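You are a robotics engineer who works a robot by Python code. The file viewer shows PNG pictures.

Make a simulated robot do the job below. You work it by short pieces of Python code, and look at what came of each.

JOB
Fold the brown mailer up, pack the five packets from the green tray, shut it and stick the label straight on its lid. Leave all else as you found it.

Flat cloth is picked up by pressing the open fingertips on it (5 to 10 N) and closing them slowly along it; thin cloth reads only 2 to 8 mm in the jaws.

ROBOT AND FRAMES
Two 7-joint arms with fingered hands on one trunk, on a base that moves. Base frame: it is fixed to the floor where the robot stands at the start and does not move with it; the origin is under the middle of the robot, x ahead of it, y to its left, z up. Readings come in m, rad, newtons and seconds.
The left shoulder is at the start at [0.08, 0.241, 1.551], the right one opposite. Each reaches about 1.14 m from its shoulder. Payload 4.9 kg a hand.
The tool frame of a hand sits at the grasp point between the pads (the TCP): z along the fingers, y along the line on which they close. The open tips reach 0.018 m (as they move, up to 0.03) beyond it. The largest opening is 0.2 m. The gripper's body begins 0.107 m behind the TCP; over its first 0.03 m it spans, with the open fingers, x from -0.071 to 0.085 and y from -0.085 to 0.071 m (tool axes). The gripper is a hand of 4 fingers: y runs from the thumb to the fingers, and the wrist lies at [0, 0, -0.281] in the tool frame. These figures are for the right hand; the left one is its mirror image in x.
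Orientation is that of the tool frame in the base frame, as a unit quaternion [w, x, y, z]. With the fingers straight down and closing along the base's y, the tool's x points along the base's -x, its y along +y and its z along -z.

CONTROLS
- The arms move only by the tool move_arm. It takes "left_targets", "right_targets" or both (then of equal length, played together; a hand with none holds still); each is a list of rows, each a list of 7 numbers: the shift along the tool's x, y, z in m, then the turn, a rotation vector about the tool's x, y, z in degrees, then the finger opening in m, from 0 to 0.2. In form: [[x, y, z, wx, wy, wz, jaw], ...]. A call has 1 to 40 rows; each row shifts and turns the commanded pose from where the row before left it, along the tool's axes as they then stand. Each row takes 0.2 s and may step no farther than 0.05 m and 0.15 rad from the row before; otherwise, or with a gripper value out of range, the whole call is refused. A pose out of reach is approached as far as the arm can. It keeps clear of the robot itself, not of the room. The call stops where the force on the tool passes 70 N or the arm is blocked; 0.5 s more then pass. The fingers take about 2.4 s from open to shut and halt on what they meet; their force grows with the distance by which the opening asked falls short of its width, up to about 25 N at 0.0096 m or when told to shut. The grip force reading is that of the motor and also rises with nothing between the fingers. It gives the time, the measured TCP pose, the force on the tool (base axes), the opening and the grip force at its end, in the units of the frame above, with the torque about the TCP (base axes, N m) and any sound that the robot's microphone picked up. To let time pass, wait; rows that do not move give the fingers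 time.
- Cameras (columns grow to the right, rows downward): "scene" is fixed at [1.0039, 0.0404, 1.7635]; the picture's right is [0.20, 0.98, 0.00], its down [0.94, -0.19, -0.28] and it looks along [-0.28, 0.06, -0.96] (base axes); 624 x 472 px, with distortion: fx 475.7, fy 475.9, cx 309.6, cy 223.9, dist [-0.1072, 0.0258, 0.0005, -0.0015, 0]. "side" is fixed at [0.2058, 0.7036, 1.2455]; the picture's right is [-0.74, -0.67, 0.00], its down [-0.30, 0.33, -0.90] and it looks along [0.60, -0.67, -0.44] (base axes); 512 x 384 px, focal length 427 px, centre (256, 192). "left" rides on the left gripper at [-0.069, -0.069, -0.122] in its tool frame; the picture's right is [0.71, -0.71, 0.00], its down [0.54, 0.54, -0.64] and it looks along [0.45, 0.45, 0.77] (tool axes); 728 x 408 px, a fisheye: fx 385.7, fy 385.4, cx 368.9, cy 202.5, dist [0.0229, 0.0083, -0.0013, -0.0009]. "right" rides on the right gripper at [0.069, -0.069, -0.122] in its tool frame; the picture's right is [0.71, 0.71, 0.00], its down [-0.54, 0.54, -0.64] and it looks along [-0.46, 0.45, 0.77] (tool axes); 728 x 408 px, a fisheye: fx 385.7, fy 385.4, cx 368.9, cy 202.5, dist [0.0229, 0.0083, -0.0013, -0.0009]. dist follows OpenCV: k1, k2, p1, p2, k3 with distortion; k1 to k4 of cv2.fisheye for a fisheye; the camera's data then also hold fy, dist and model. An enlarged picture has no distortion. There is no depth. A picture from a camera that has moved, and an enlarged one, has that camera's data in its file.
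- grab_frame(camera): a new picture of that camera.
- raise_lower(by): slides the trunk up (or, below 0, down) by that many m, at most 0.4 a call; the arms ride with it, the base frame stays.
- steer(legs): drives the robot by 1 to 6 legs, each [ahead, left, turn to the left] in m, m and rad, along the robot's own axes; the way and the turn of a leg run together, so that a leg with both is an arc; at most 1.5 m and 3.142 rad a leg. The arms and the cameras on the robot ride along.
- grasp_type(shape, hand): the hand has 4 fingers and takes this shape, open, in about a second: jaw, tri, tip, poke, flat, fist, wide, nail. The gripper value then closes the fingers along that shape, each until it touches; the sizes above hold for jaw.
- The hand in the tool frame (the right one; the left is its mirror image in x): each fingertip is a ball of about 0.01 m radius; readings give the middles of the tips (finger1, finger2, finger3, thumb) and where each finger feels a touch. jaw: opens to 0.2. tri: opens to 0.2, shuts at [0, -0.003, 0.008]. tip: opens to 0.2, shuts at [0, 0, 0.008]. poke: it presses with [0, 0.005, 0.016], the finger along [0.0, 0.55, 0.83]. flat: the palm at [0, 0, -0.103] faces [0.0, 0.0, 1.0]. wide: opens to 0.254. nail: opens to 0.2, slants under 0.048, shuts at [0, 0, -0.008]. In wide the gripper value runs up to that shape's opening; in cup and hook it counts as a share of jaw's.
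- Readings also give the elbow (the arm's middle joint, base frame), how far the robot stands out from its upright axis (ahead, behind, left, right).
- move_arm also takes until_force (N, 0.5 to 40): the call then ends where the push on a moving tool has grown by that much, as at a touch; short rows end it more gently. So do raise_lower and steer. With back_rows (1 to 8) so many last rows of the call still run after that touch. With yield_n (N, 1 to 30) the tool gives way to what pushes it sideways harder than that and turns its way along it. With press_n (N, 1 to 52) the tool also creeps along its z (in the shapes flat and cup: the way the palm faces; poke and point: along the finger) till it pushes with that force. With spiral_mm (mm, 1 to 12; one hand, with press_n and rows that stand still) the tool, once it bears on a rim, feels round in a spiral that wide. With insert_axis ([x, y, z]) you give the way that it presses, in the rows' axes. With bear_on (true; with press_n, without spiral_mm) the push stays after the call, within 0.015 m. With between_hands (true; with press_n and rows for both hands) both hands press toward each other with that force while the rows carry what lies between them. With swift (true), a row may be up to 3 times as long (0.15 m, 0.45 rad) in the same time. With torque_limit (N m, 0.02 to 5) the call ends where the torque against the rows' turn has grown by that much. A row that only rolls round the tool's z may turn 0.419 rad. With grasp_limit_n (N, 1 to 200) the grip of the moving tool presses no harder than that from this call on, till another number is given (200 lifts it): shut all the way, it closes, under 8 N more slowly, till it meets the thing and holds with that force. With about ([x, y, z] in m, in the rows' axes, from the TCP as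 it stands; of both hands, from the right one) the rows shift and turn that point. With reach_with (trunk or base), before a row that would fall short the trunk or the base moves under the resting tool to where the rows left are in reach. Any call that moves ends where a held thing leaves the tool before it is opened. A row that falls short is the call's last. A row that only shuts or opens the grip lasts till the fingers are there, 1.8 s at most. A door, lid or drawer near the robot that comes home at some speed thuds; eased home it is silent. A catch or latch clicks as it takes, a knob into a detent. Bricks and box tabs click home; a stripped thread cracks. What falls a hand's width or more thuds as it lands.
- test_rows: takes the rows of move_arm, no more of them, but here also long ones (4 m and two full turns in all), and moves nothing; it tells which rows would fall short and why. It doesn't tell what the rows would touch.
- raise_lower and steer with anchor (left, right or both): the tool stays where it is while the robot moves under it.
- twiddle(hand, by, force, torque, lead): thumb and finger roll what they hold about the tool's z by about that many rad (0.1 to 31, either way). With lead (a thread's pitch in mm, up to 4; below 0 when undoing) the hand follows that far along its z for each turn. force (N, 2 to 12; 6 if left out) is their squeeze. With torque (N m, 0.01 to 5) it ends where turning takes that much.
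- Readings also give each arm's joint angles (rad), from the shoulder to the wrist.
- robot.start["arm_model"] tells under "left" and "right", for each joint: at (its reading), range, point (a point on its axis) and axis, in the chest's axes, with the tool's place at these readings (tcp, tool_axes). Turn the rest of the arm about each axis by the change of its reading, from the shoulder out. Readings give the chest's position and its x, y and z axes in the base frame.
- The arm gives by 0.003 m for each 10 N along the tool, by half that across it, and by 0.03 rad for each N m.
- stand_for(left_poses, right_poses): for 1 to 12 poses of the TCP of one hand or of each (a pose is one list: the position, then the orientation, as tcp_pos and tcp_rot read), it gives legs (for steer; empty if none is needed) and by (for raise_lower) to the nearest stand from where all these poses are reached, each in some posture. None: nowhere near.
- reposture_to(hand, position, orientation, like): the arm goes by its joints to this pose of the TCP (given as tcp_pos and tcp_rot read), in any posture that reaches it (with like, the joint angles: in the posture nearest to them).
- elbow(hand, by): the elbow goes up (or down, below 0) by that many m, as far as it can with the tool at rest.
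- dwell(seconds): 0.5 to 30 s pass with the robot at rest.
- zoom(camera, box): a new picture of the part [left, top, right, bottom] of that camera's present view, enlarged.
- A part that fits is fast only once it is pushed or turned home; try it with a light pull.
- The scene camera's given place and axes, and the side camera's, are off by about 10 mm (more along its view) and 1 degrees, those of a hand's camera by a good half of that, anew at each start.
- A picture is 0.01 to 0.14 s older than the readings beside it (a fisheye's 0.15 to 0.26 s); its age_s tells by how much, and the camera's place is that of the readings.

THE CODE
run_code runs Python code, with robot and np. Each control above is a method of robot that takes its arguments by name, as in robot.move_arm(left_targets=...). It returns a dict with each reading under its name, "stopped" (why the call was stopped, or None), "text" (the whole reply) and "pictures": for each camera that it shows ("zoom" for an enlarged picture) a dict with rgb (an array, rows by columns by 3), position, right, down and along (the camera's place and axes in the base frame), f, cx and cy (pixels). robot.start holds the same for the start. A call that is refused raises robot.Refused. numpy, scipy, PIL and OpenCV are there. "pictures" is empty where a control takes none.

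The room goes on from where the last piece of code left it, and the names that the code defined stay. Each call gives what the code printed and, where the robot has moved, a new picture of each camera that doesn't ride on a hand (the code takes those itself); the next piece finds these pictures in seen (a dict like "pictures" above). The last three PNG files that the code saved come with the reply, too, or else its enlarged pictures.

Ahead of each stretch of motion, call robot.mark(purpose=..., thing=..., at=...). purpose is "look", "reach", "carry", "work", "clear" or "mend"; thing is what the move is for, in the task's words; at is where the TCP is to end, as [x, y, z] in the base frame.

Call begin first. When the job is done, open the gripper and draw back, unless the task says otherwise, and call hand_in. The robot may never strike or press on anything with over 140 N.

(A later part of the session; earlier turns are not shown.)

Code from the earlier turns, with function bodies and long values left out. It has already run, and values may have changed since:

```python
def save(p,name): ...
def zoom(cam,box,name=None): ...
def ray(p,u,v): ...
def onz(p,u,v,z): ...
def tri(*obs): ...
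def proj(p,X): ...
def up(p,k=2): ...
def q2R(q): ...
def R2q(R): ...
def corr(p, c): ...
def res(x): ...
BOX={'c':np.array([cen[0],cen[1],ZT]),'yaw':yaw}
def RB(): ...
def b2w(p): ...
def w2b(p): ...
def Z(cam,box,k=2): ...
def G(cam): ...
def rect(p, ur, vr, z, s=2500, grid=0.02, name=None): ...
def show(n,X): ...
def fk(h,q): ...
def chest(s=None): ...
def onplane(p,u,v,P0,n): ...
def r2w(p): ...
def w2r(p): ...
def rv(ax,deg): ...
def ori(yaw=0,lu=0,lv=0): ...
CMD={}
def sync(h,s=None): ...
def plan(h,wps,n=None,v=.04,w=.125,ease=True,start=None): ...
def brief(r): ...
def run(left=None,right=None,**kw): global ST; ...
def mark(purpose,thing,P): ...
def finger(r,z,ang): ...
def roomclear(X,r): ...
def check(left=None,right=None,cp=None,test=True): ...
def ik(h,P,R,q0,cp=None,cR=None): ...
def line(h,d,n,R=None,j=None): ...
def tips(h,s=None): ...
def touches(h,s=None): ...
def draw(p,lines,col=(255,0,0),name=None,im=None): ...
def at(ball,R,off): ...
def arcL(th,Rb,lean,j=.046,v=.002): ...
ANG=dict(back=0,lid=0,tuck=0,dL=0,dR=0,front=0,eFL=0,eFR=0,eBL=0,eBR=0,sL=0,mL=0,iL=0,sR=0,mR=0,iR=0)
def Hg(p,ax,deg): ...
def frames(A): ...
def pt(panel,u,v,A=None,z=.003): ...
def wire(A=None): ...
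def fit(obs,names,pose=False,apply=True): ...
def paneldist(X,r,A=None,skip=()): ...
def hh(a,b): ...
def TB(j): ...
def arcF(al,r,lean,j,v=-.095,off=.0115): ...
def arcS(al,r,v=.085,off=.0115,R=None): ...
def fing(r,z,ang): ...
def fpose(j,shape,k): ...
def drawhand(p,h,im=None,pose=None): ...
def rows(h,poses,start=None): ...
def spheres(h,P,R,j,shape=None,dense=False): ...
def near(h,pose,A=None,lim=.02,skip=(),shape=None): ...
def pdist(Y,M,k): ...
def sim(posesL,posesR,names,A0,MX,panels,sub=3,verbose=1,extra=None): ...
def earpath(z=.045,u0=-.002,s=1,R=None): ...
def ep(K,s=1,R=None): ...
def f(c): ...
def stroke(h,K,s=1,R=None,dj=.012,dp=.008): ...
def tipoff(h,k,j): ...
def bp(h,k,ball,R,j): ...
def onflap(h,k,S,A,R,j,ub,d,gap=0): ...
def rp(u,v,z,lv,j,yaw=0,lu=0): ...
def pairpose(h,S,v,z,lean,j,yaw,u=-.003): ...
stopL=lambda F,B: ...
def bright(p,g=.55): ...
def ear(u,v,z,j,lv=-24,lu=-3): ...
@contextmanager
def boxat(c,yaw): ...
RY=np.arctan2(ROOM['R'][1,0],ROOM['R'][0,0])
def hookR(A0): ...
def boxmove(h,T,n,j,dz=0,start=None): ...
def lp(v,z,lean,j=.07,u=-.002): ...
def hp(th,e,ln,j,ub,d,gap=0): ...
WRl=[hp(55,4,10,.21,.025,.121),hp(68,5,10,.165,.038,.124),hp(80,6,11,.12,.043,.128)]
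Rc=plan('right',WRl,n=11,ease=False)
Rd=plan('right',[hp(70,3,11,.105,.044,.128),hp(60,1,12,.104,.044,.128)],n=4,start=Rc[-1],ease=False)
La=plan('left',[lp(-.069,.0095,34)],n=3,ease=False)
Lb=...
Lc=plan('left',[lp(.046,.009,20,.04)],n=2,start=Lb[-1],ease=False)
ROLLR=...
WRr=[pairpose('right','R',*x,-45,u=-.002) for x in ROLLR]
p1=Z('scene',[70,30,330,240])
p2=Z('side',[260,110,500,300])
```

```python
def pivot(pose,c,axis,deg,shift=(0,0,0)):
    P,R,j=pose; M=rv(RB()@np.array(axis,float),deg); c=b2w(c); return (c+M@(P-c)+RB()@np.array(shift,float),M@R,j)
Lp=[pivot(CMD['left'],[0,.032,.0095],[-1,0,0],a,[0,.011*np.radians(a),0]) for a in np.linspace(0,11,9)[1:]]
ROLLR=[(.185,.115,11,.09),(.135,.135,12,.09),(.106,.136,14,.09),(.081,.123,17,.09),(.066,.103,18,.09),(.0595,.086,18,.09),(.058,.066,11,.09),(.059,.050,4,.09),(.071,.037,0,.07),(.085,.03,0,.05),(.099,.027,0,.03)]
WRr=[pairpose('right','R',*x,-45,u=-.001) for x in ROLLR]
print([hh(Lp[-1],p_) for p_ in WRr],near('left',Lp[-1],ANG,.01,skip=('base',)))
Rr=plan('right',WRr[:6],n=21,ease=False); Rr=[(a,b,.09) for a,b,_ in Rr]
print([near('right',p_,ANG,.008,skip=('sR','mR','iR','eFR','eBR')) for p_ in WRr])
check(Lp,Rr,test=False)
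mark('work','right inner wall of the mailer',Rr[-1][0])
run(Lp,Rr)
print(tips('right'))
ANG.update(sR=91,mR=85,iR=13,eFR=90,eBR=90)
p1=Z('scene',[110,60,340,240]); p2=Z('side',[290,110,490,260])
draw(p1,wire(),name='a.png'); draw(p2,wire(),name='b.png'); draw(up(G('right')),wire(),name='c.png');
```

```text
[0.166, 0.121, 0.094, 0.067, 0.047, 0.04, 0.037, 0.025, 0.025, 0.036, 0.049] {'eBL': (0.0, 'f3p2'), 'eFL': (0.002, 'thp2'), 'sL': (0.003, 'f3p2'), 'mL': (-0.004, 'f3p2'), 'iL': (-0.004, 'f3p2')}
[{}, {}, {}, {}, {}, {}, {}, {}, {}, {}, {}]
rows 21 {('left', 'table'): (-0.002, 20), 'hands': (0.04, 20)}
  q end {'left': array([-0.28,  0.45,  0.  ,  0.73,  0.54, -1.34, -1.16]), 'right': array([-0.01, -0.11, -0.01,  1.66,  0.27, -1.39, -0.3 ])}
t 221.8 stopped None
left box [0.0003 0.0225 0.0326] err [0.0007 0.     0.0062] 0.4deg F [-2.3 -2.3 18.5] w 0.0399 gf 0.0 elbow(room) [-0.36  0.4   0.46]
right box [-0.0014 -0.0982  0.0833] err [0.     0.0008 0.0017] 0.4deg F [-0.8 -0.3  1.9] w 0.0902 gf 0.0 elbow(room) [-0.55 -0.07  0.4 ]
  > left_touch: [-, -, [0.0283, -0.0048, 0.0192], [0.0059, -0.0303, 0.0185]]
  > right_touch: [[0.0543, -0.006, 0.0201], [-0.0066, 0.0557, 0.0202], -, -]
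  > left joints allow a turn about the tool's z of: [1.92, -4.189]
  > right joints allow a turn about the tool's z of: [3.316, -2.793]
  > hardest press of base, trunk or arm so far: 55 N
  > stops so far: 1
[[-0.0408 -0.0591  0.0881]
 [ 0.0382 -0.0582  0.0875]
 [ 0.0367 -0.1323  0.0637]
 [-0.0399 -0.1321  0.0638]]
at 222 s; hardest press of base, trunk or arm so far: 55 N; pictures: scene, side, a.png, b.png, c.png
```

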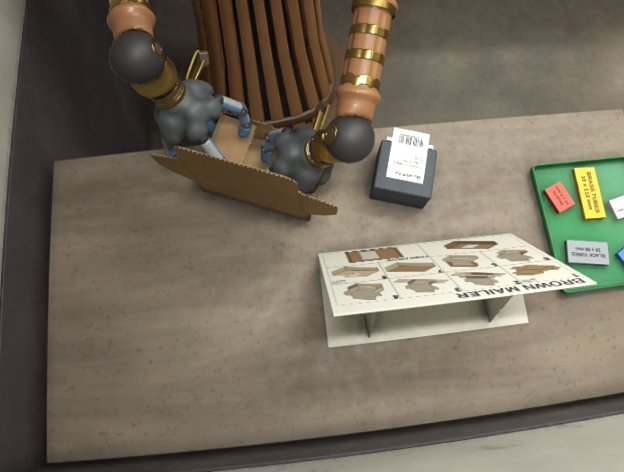

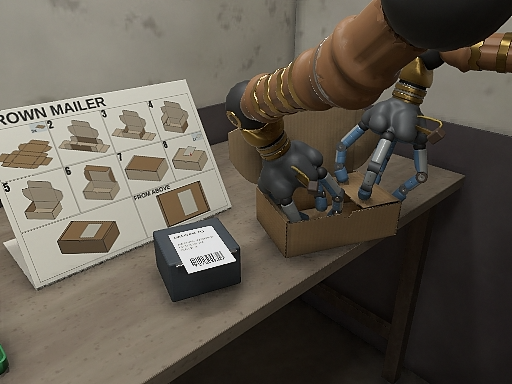

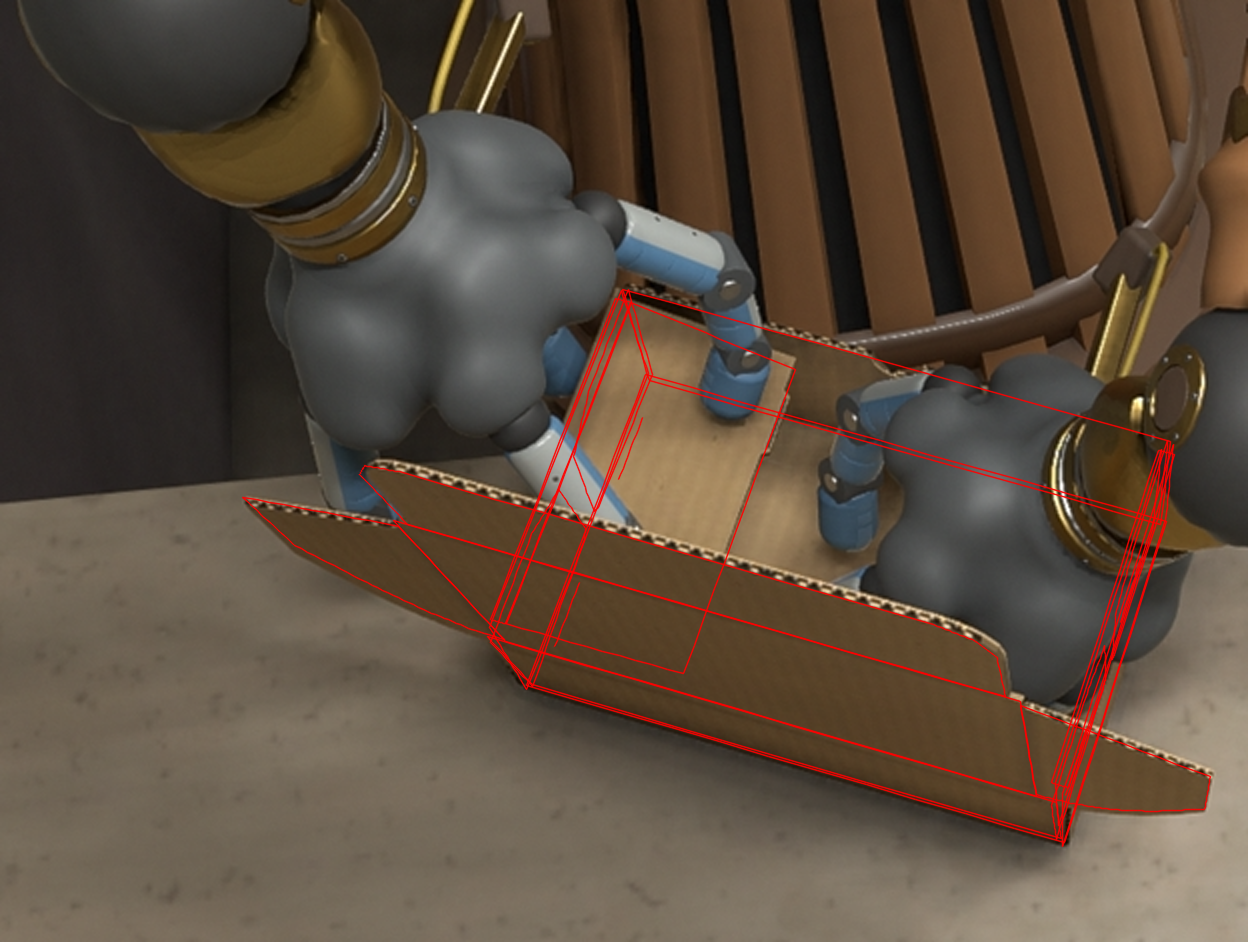

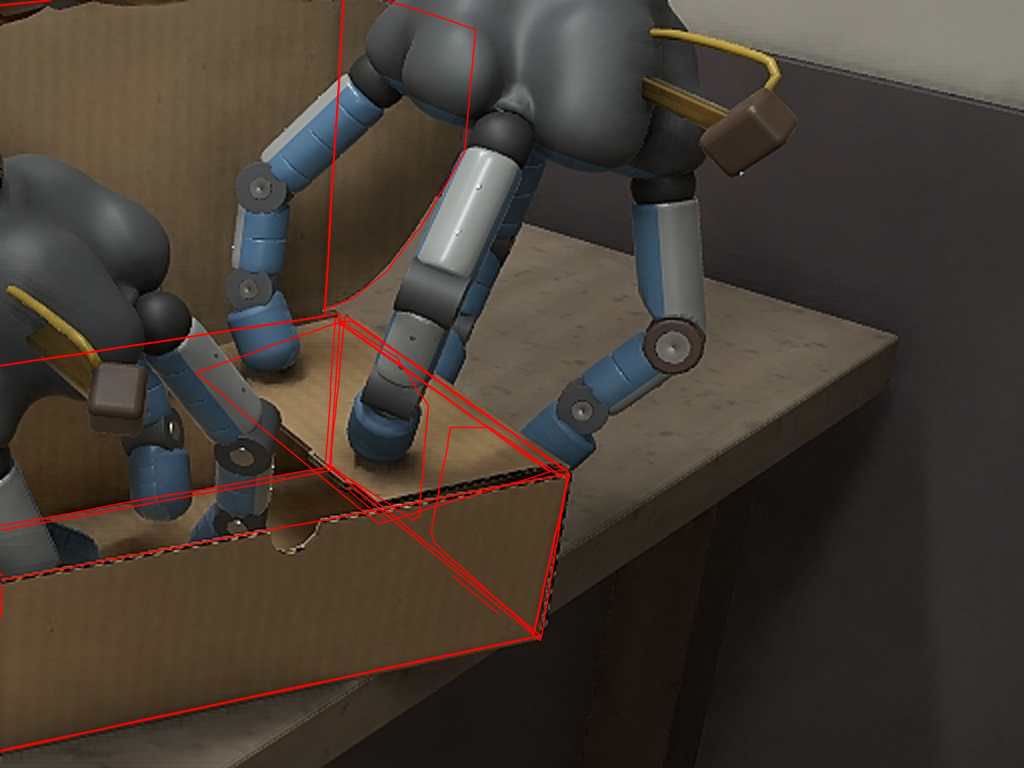

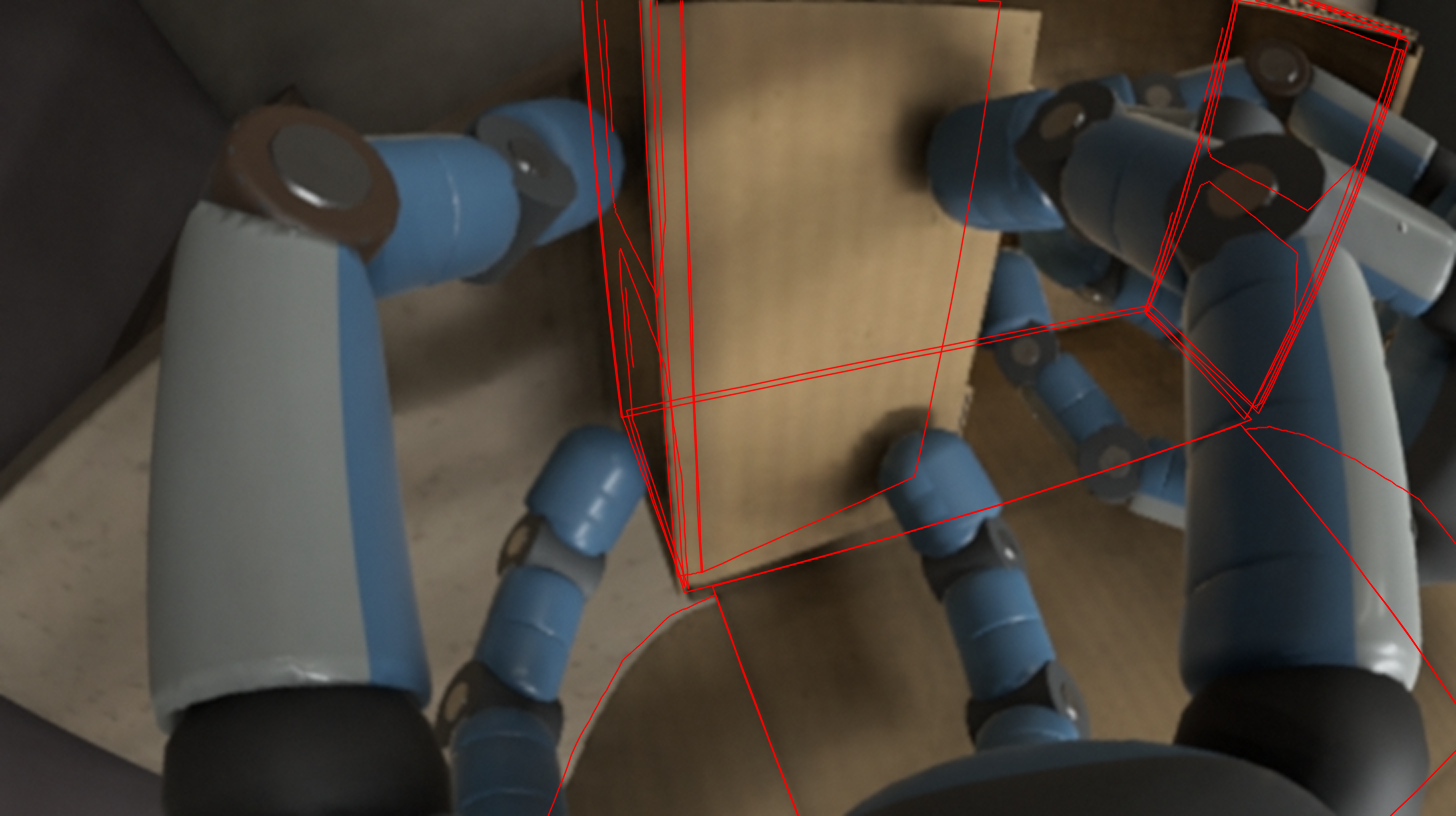

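```python
Ra=plan('right',WRr[6:8],n=6,ease=False); Rb=plan('right',WRr[8:],n=11,ease=False,start=WRr[7])
Pq,Rq,_=Rb[-1]
Rc=[(b2w([-.001,-.1175,.035-.001*i]),Rq,j) for i,j in enumerate((.022,.016,.01,.01,.01,.01,.01))]
mark('work','right inner wall of the mailer',Rc[-1][0])
run(None,Ra+Rb+Rc,grasp_limit_n=200)
print(tips('right'))
ANG.update(sR=90,mR=90,iR=90)
p2=Z('side',[290,110,490,260]); pl=G('left')
draw(p2,wire(),name='a.png'); save(up(pl),'b.png'); save(up(G('right')),'c.png')
```

```text
t 229.2 stopped None
left box [0.0006 0.0221 0.0325] err [ 0.0008 -0.0005  0.0061] 0.5deg F [ 0.3 -4.1 16.2] w 0.0396 gf 0.0 elbow(room) [-0.36  0.41  0.46]
right box [-0.0007 -0.1121  0.0359] err [0.0029 0.0046 0.0069] 1.2deg F [ 1.5  9.5 12.8] w 0.0605 gf 24.9 elbow(room) [-0.51 -0.06  0.4 ]
  > left_touch: [-, -, [0.0265, -0.0063, 0.0191], [0.006, -0.0299, 0.019]]
  > right_touch: [[0.0213, -0.001, 0.0118], [-0.0011, 0.0213, 0.011], [-0.017, 0.0027, 0.0005], [0.0061, -0.0203, 0.0]]
  > right joints allow a turn about the tool's z of: [3.142, -2.793]
  > hardest press of base, trunk or arm so far: 55 N
  > stops so far: 1
[[-0.0158 -0.0908  0.0349]
 [ 0.0145 -0.0916  0.0371]
 [ 0.0128 -0.13    0.0366]
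 [-0.0191 -0.1308  0.0352]]
at 229 s; hardest press of base, trunk or arm so far: 55 N; pictures: scene, side, a.png, b.png, c.png
```

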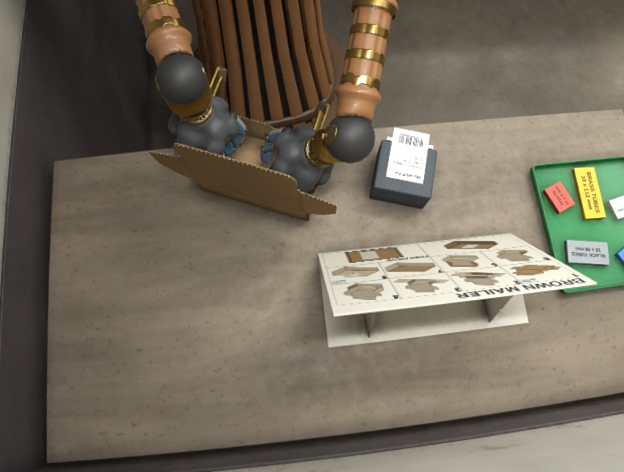

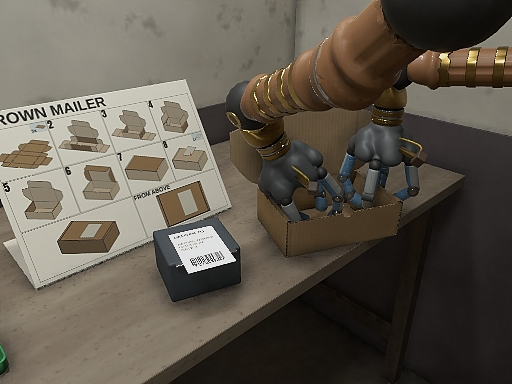

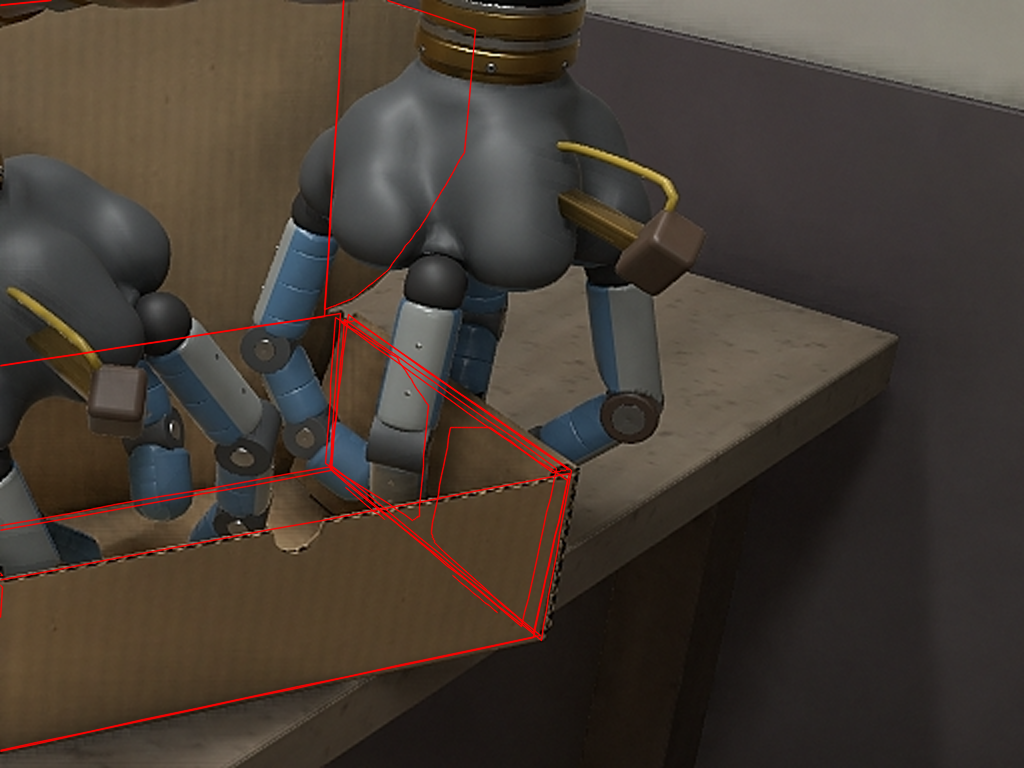

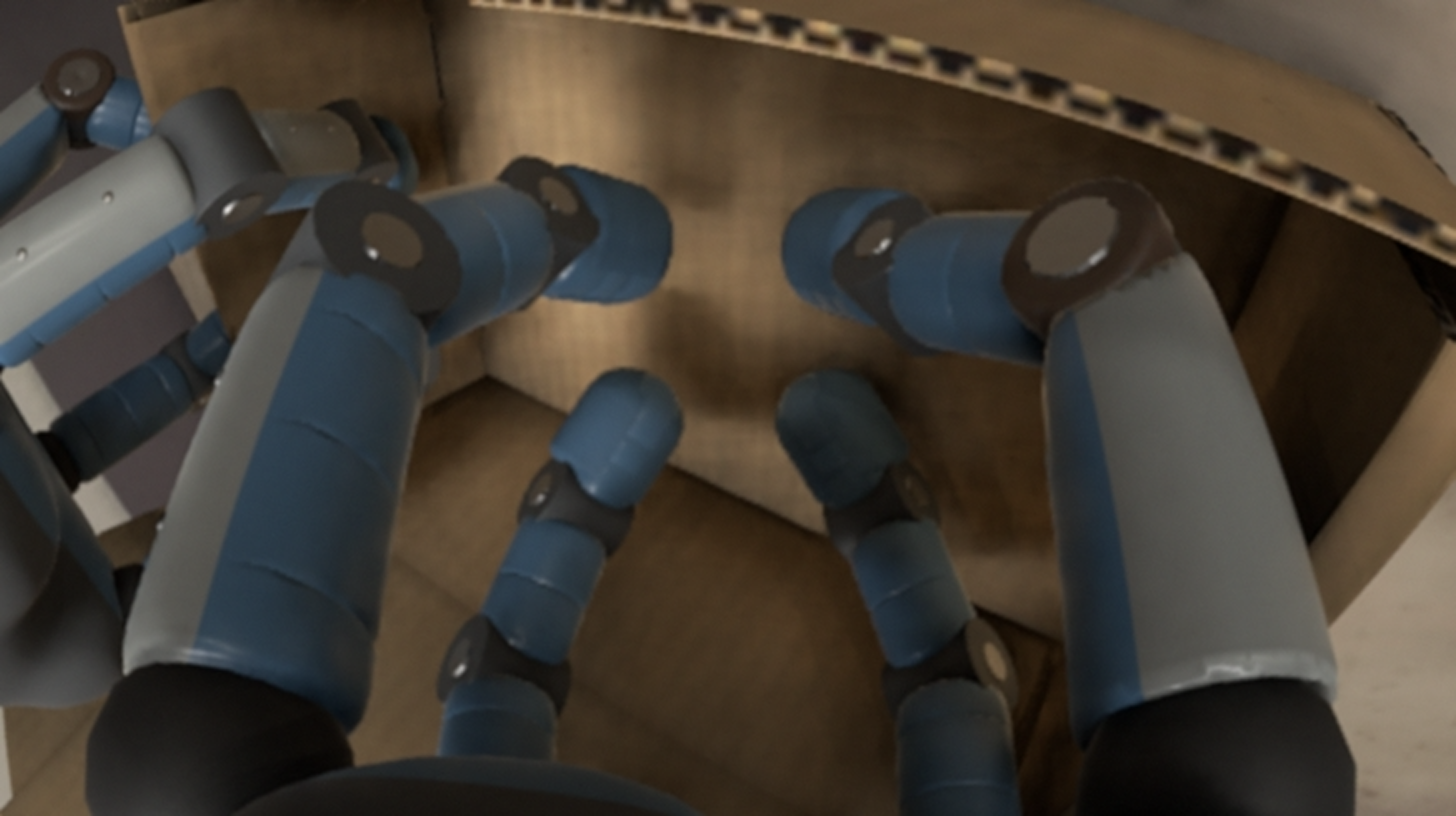

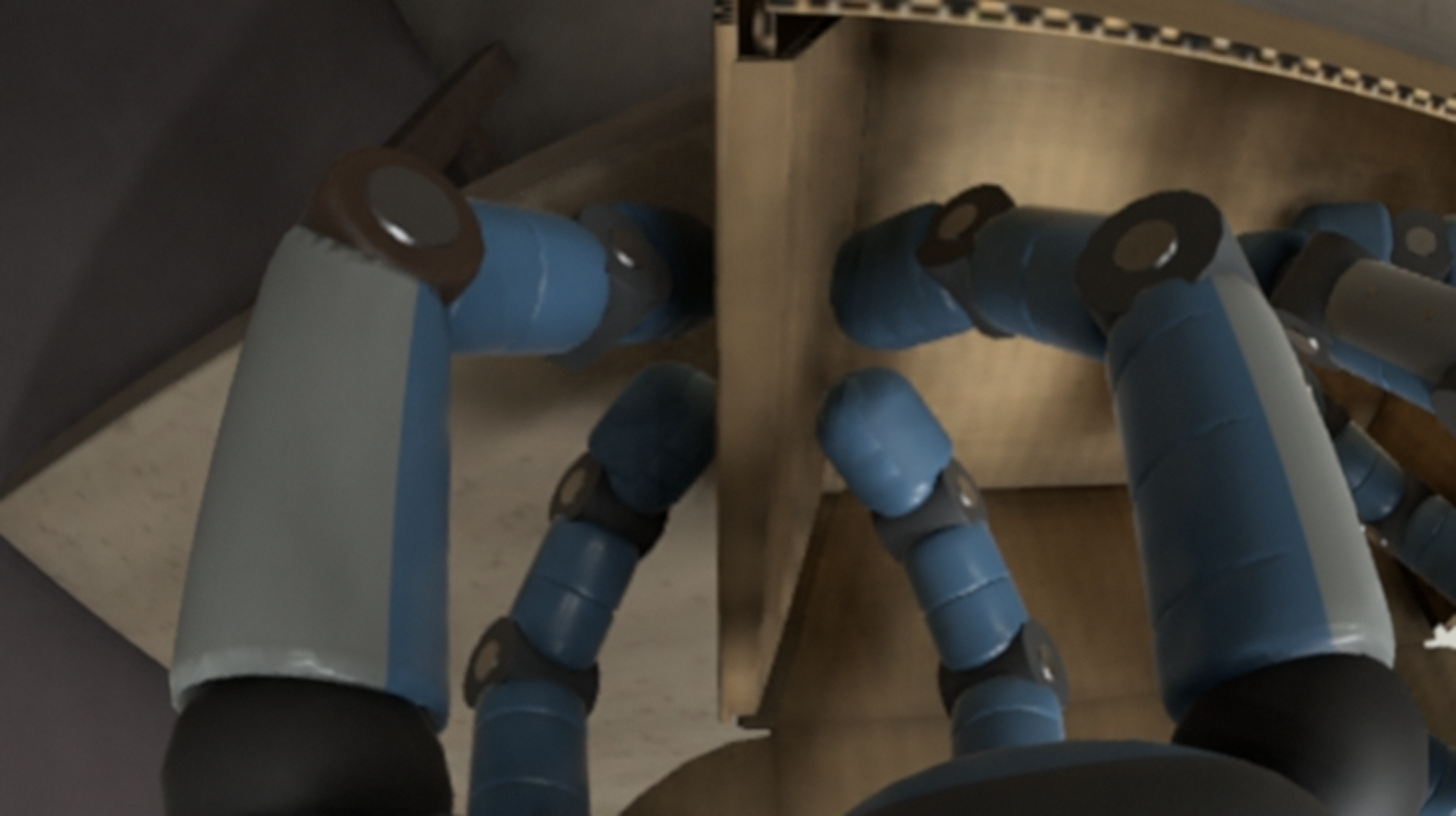

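```python
Rc=plan('right',[(b2w([-.001,-.116,.042]),Rq,.01)],n=4,ease=False); Rc=[(a,b,.01) for a,b,_ in Rc]; Rc+=[Rc[-1]]*3
run(None,Rc)
print(tips('right'))
p2=Z('side',[320,150,440,245]); pl=Z('left',[130,0,290,160],1)
draw(p2,wire(),name='a.png'); save(bright(pl),'b.png'); save(up(G('right')),'c.png')
```

```text
t 230.7 stopped None
left box [0.0012 0.0226 0.032 ] err [ 0.0015 -0.0003  0.0056] 0.4deg F [-1.2 -3.3 17.2] w 0.0398 gf 0.1 elbow(room) [-0.36  0.4   0.46]
right box [-0.0022 -0.1143  0.0415] err [-0.0002  0.0021 -0.0005] 0.6deg F [ 1.4  6.7 -4.1] w 0.058 gf 25.1 elbow(room) [-0.51 -0.06  0.4 ]
  > left_mean force: [-3.5, -2.86, 17.47]
  > left_touch: [-, -, [0.0266, -0.0061, 0.019], [0.0057, -0.0299, 0.0195]]
  > right_mean force: [4.42, 4.06, -4.94]
  > right_touch: [[0.0147, -0.0014, 0.0095], [-0.002, 0.0154, 0.0083], [-0.0146, 0.0022, -0.0011], [0.0066, -0.0178, -0.0011]]
  > right joints allow a turn about the tool's z of: [3.142, -2.793]
  > hardest press of base, trunk or arm so far: 55 N
  > stops so far: 1
[[-0.0132 -0.0972  0.0421]
 [ 0.0095 -0.0971  0.042 ]
 [ 0.0107 -0.1311  0.0422]
 [-0.0201 -0.1312  0.041 ]]
at 231 s; hardest press of base, trunk or arm so far: 55 N; pictures: scene, side, a.png, b.png, c.png
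```

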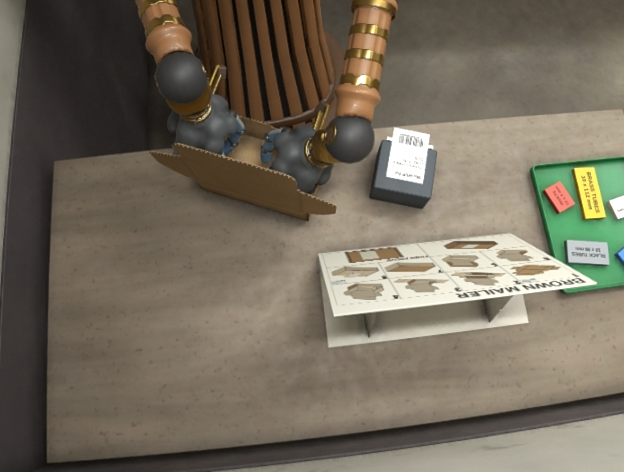

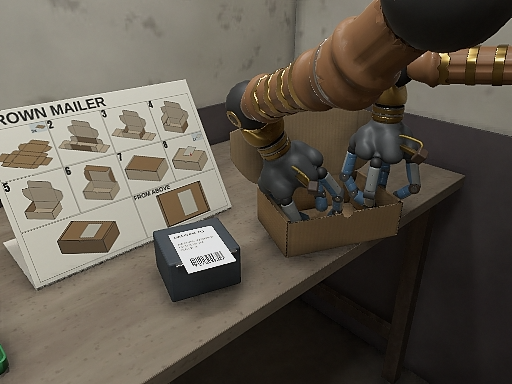

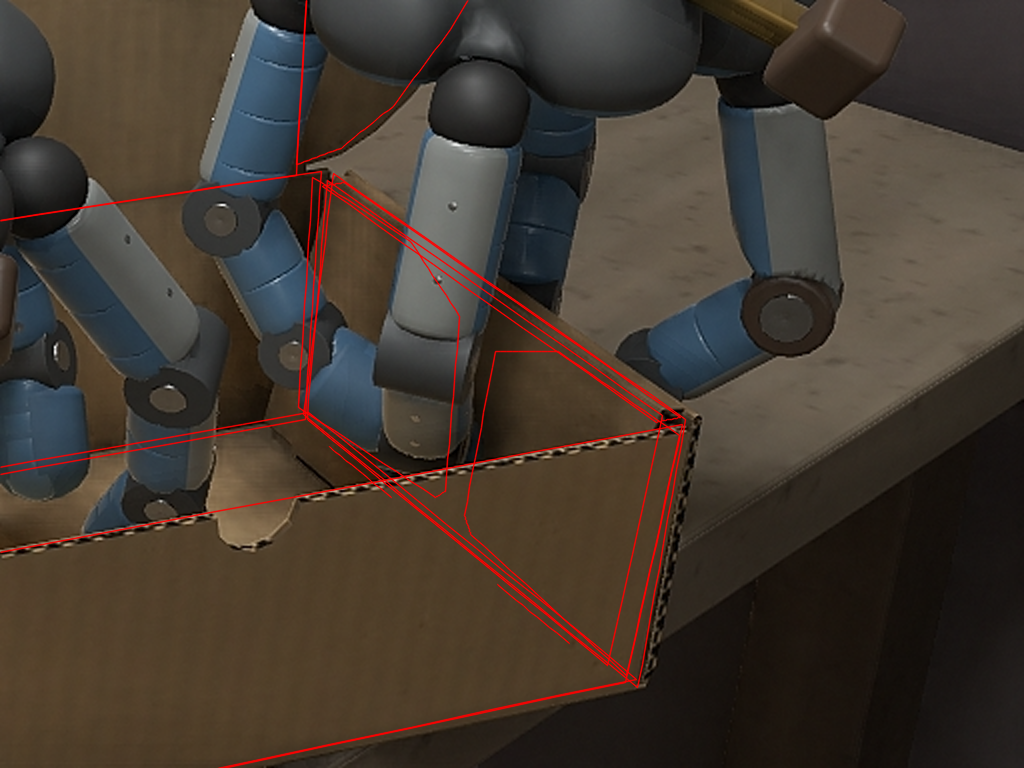

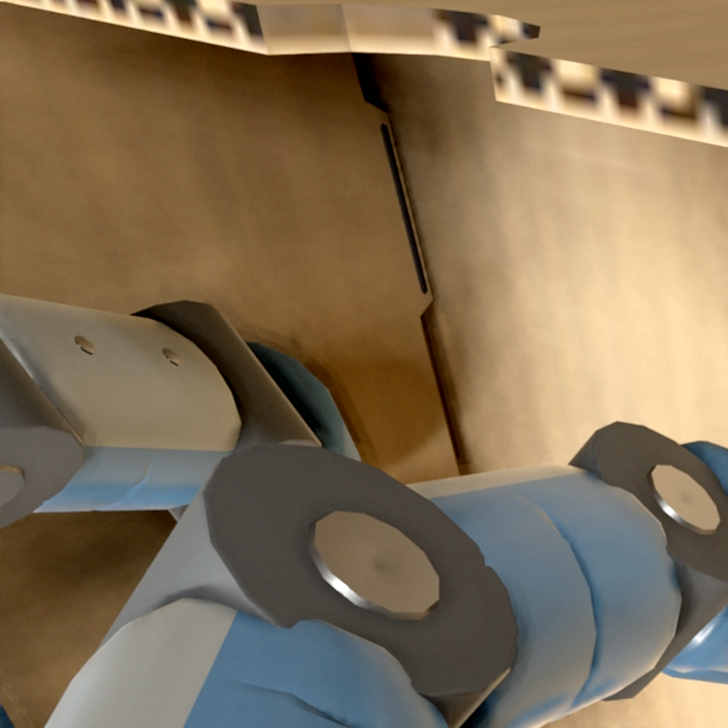

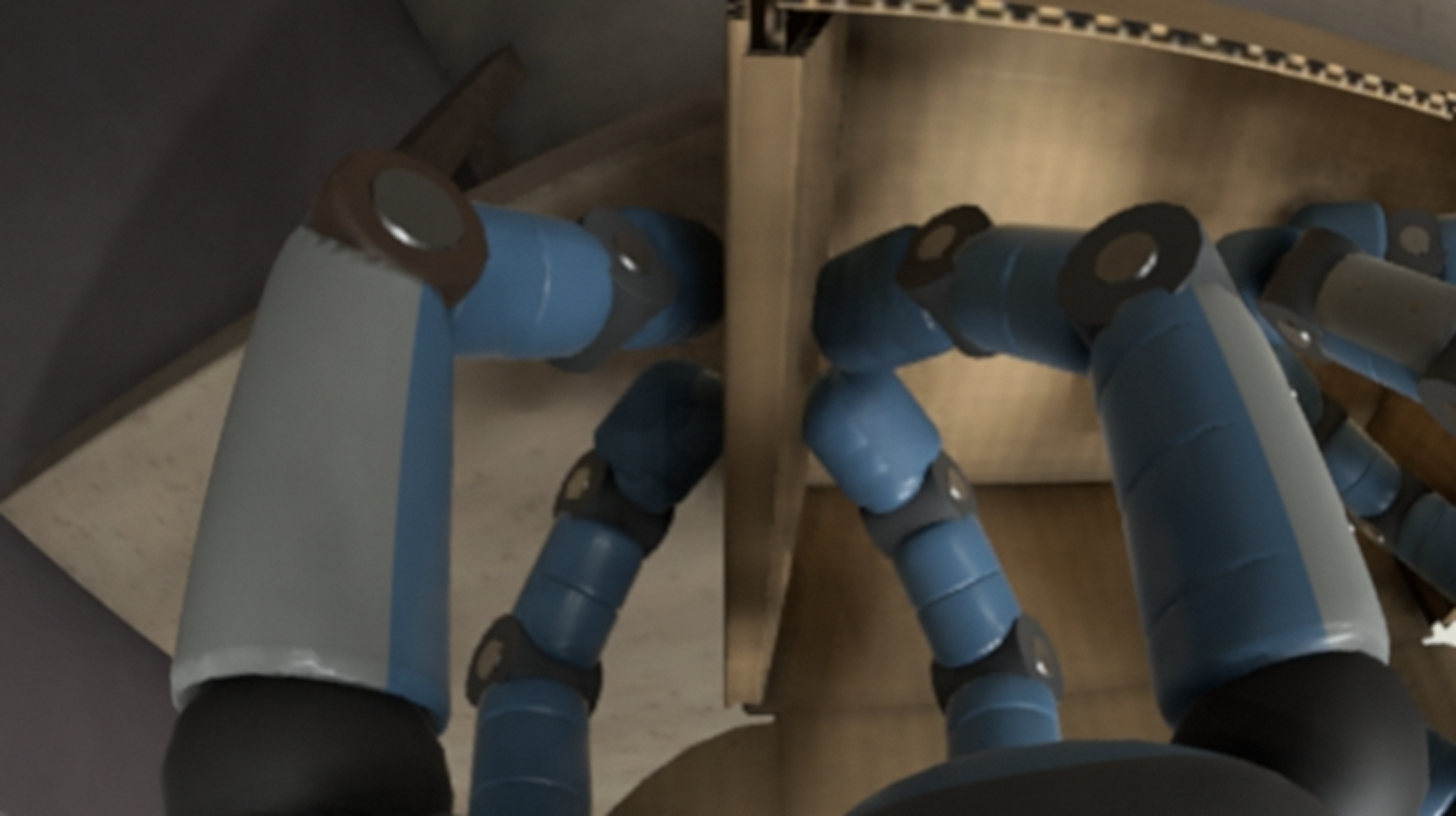

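```python
sync('right')
Ra=[(b2w([-.001,-.116,z]),Rq,.064) for z in(.041,.04,.037,.033,.029,.027)]
mark('mend','right inner wall of the mailer',Ra[-1][0])
run(None,Ra); print(tips('right'))
Rb=[(b2w([-.001,-.117,.027]),Rq,.0)]
run(None,Rb); print(tips('right'))
p2=Z('side',[320,150,440,245]); pl=Z('left',[130,0,290,160],1)
draw(p2,wire(),name='a.png'); save(bright(pl),'b.png'); save(up(G('right')),'c.png')
```

```text
t 232.4 stopped None
left box [0.0011 0.0227 0.0321] err [ 0.0015 -0.0002  0.0057] 0.4deg F [-1.7 -3.2 17.2] w 0.0397 gf 0.2 elbow(room) [-0.36  0.4   0.46]
right box [-0.0012 -0.1163  0.0292] err [-0.0003 -0.0002  0.0022] 0.6deg F [-0.   1.1 -0.5] w 0.0654 gf 0.0 elbow(room) [-0.51 -0.06  0.4 ]
  > left_touch: [-, -, [0.027, -0.0062, 0.0185], [0.0064, -0.0298, 0.0186]]
  > right_touch: [[0.0388, -0.007, 0.0111], [-0.0055, 0.0359, 0.0115], -, -]
  > right joints allow a turn about the tool's z of: [3.142, -2.793]
  > hardest press of base, trunk or arm so far: 55 N
  > stops so far: 1
[[-0.0339 -0.0851  0.0212]
 [ 0.0295 -0.0853  0.0214]
 [ 0.0287 -0.146   0.0218]
 [-0.0308 -0.1469  0.0211]]
t 234.9 stopped None
left box [0.002  0.0228 0.0324] err [ 0.0023 -0.0005  0.006 ] 0.5deg F [-2.3  0.3 17.4] w 0.0398 gf 0.2 elbow(room) [-0.36  0.41  0.46]
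right box [ 0.0007 -0.1209  0.0267] err [-0.0003 -0.0042 -0.0003] 0.7deg F [ 0.5 -6.   0.2] w 0.0279 gf 24.9 elbow(room) [-0.51 -0.06  0.4 ]
  > left_touch: [-, -, [0.0281, -0.0058, 0.019], [0.0062, -0.0295, 0.0187]]
  > right_touch: [[0.0168, -0.0031, 0.0014], [-0.0033, 0.0155, 0.0017], [-0.0045, 0.0011, 0.0055], -]
  > right joints allow a turn about the tool's z of: [3.142, -2.793]
  > hardest press of base, trunk or arm so far: 55 N
  > stops so far: 1
[[-0.0133 -0.1038  0.0266]
 [ 0.0147 -0.1046  0.0256]
 [ 0.0072 -0.1276  0.0224]
 [-0.0067 -0.128   0.0219]]
at 235 s; hardest press of base, trunk or arm so far: 55 N; pictures: scene, side, a.png, b.png, c.png
```

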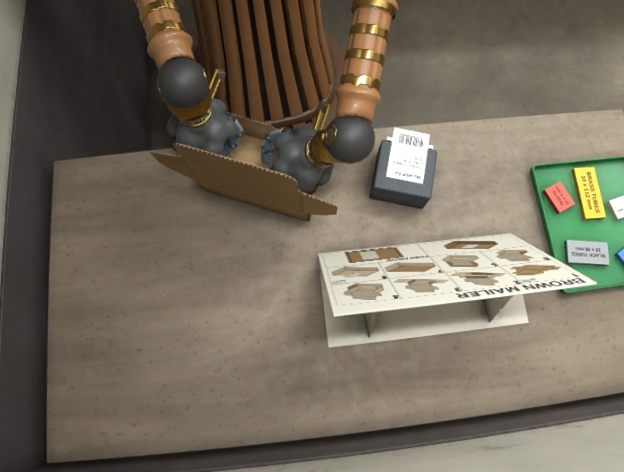

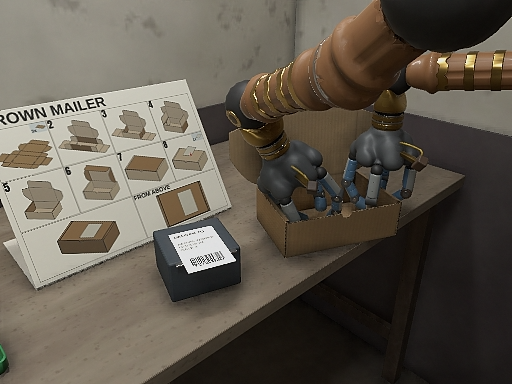

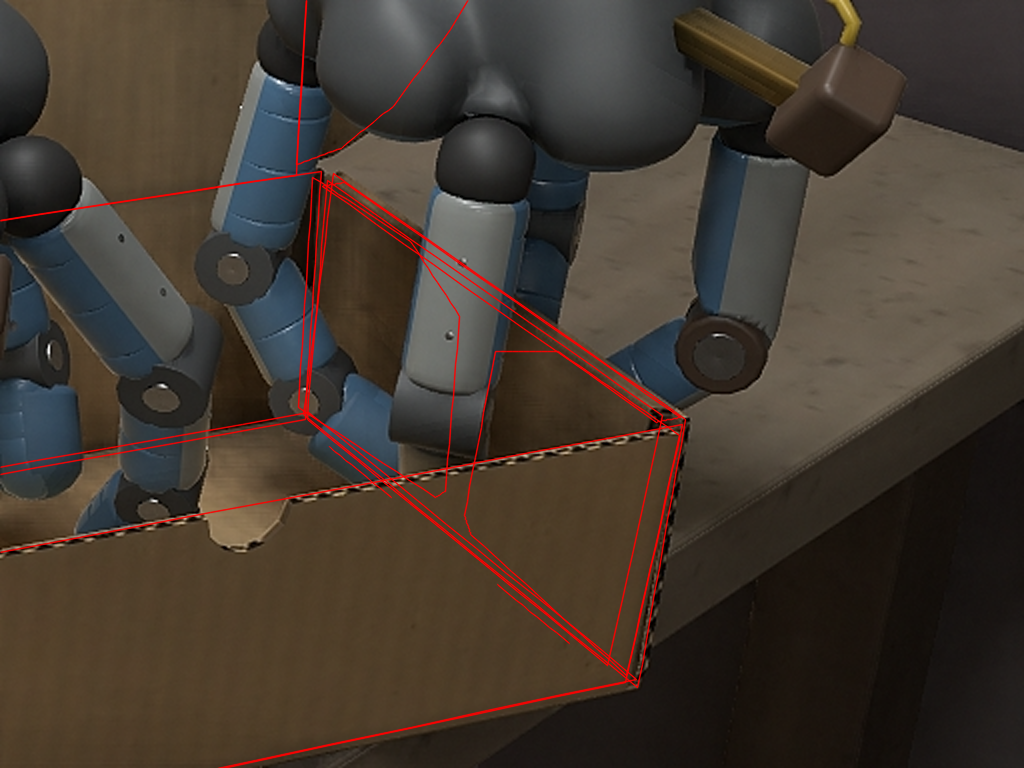

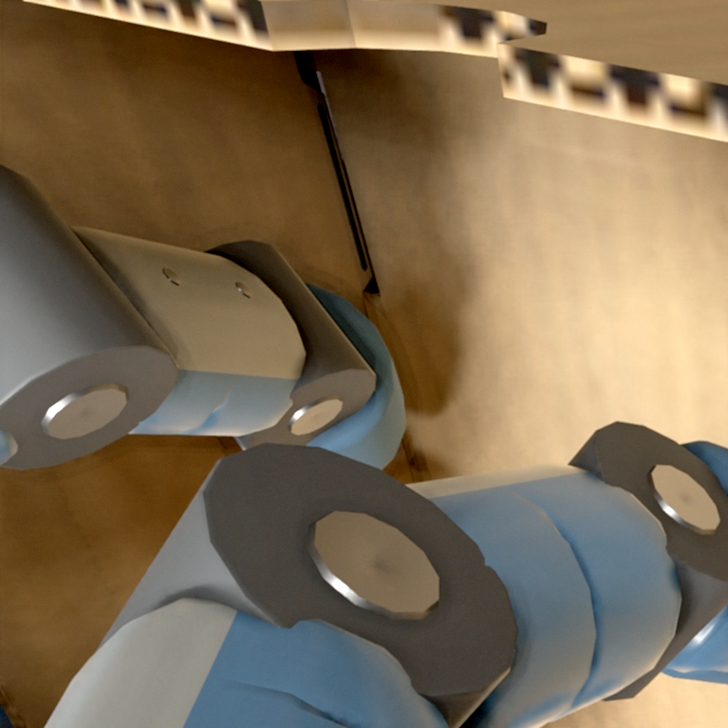

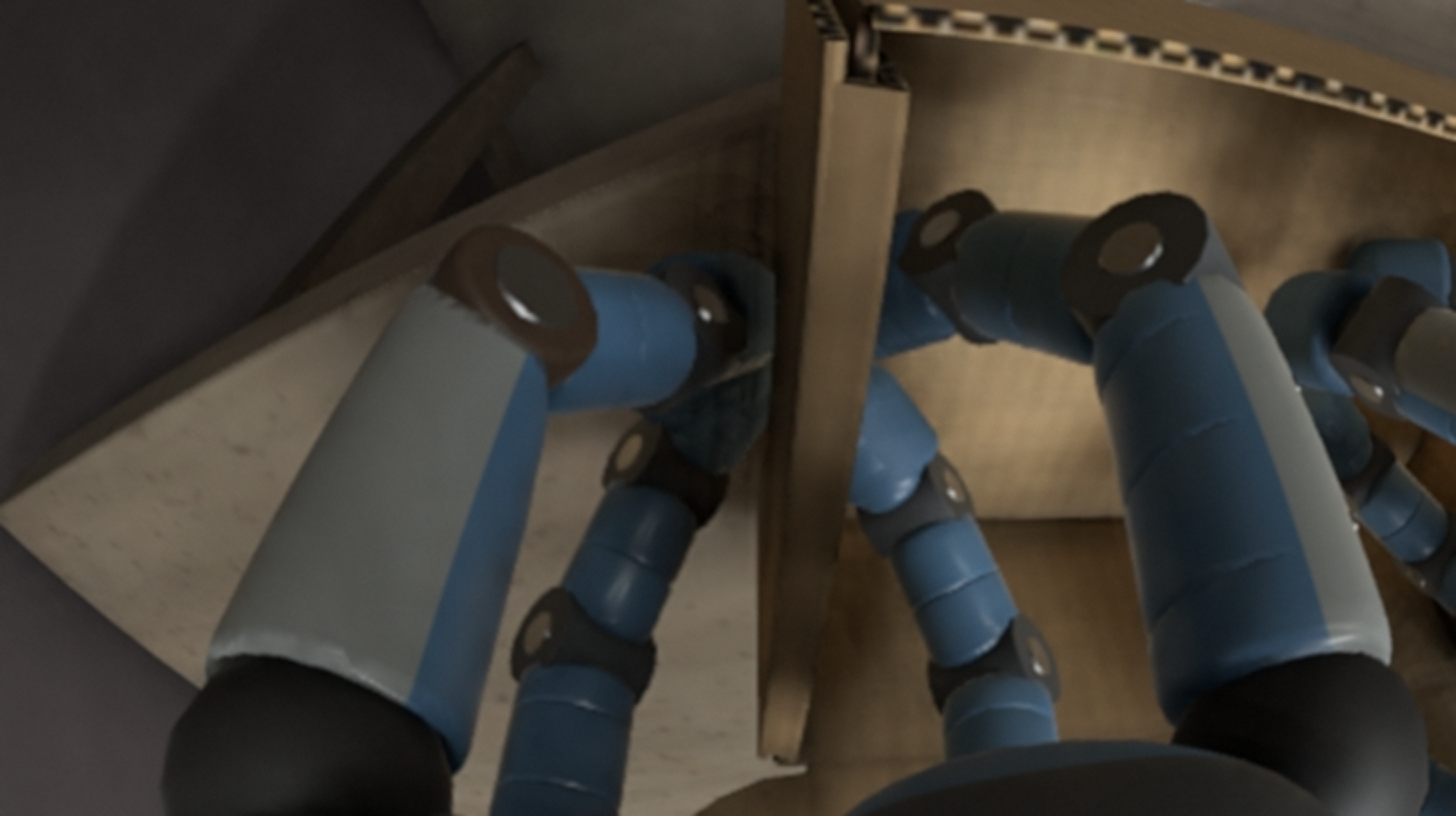

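```python
mark('work','tabs of the right inner wall',b2w([0,-.117,.02]))
Ra=[(b2w([-.001,-.116,z]),Rq,0.) for z in(.024,.021,.019,.019)]
run(None,Ra); print(tips('right'))
pl=Z('left',[130,0,290,160],1); save(bright(pl),'a.png')
Rb=[(b2w([-.001,-.1165,z]),Rq,.07) for z in(.021,.023,.025,.027,.031,.039,.05)]
run(None,Rb); print(tips('right'))
pl=Z('left',[130,0,290,160],1); pr=up(G('right'))
save(bright(pl),'b.png'); save(pr,'c.png')
```

```text
t 236.1 stopped None
left box [0.0019 0.0228 0.0325] err [ 0.0022 -0.0005  0.0061] 0.5deg F [ 0.2  1.7 16.1] w 0.0401 gf 0.1 elbow(room) [-0.36  0.41  0.46]
right box [ 0.0002 -0.1188  0.025 ] err [-0.0003 -0.003   0.006 ] 0.7deg F [  0.1 -10.1  15.2] w 0.0272 gf 25.0 elbow(room) [-0.51 -0.06  0.4 ]
  > left_touch: [-, -, [0.0277, -0.0065, 0.0191], [0.0062, -0.0295, 0.0192]]
  > right_touch: [[0.0169, -0.0031, 0.0014], [-0.0022, 0.0152, 0.0017], [-0.0048, -0.0002, 0.0043], -]
  > right joints allow a turn about the tool's z of: [3.142, -2.793]
  > heard: click, click
  > hardest press of base, trunk or arm so far: 55 N
  > stops so far: 1
[[-0.0139 -0.1017  0.0249]
 [ 0.0114 -0.1033  0.0253]
 [ 0.0066 -0.1255  0.0207]
 [-0.0072 -0.1259  0.0202]]
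t 238.1 stopped None
left box [0.0017 0.0231 0.0322] err [ 0.0022 -0.0001  0.0058] 0.5deg F [-1.6  0.5 16.6] w 0.0397 gf 0.1 elbow(room) [-0.36  0.41  0.46]
right box [-0.0011 -0.1171  0.051 ] err [-0.0004 -0.0005  0.001 ] 0.6deg F [-0.1 -0.3  0.4] w 0.0721 gf 0.1 elbow(room) [-0.51 -0.06  0.4 ]
  > left_touch: [-, -, [0.0277, -0.0043, 0.0191], [0.0065, -0.0297, 0.0195]]
  > right joints allow a turn about the tool's z of: [3.142, -2.793]
  > hardest press of base, trunk or arm so far: 55 N
  > stops so far: 1
[[-0.0345 -0.0843  0.0422]
 [ 0.031  -0.0844  0.0427]
 [ 0.0322 -0.1493  0.0443]
 [-0.0331 -0.1495  0.0431]]
at 238 s; hardest press of base, trunk or arm so far: 55 N; pictures: scene, side, a.png, b.png, c.png
```

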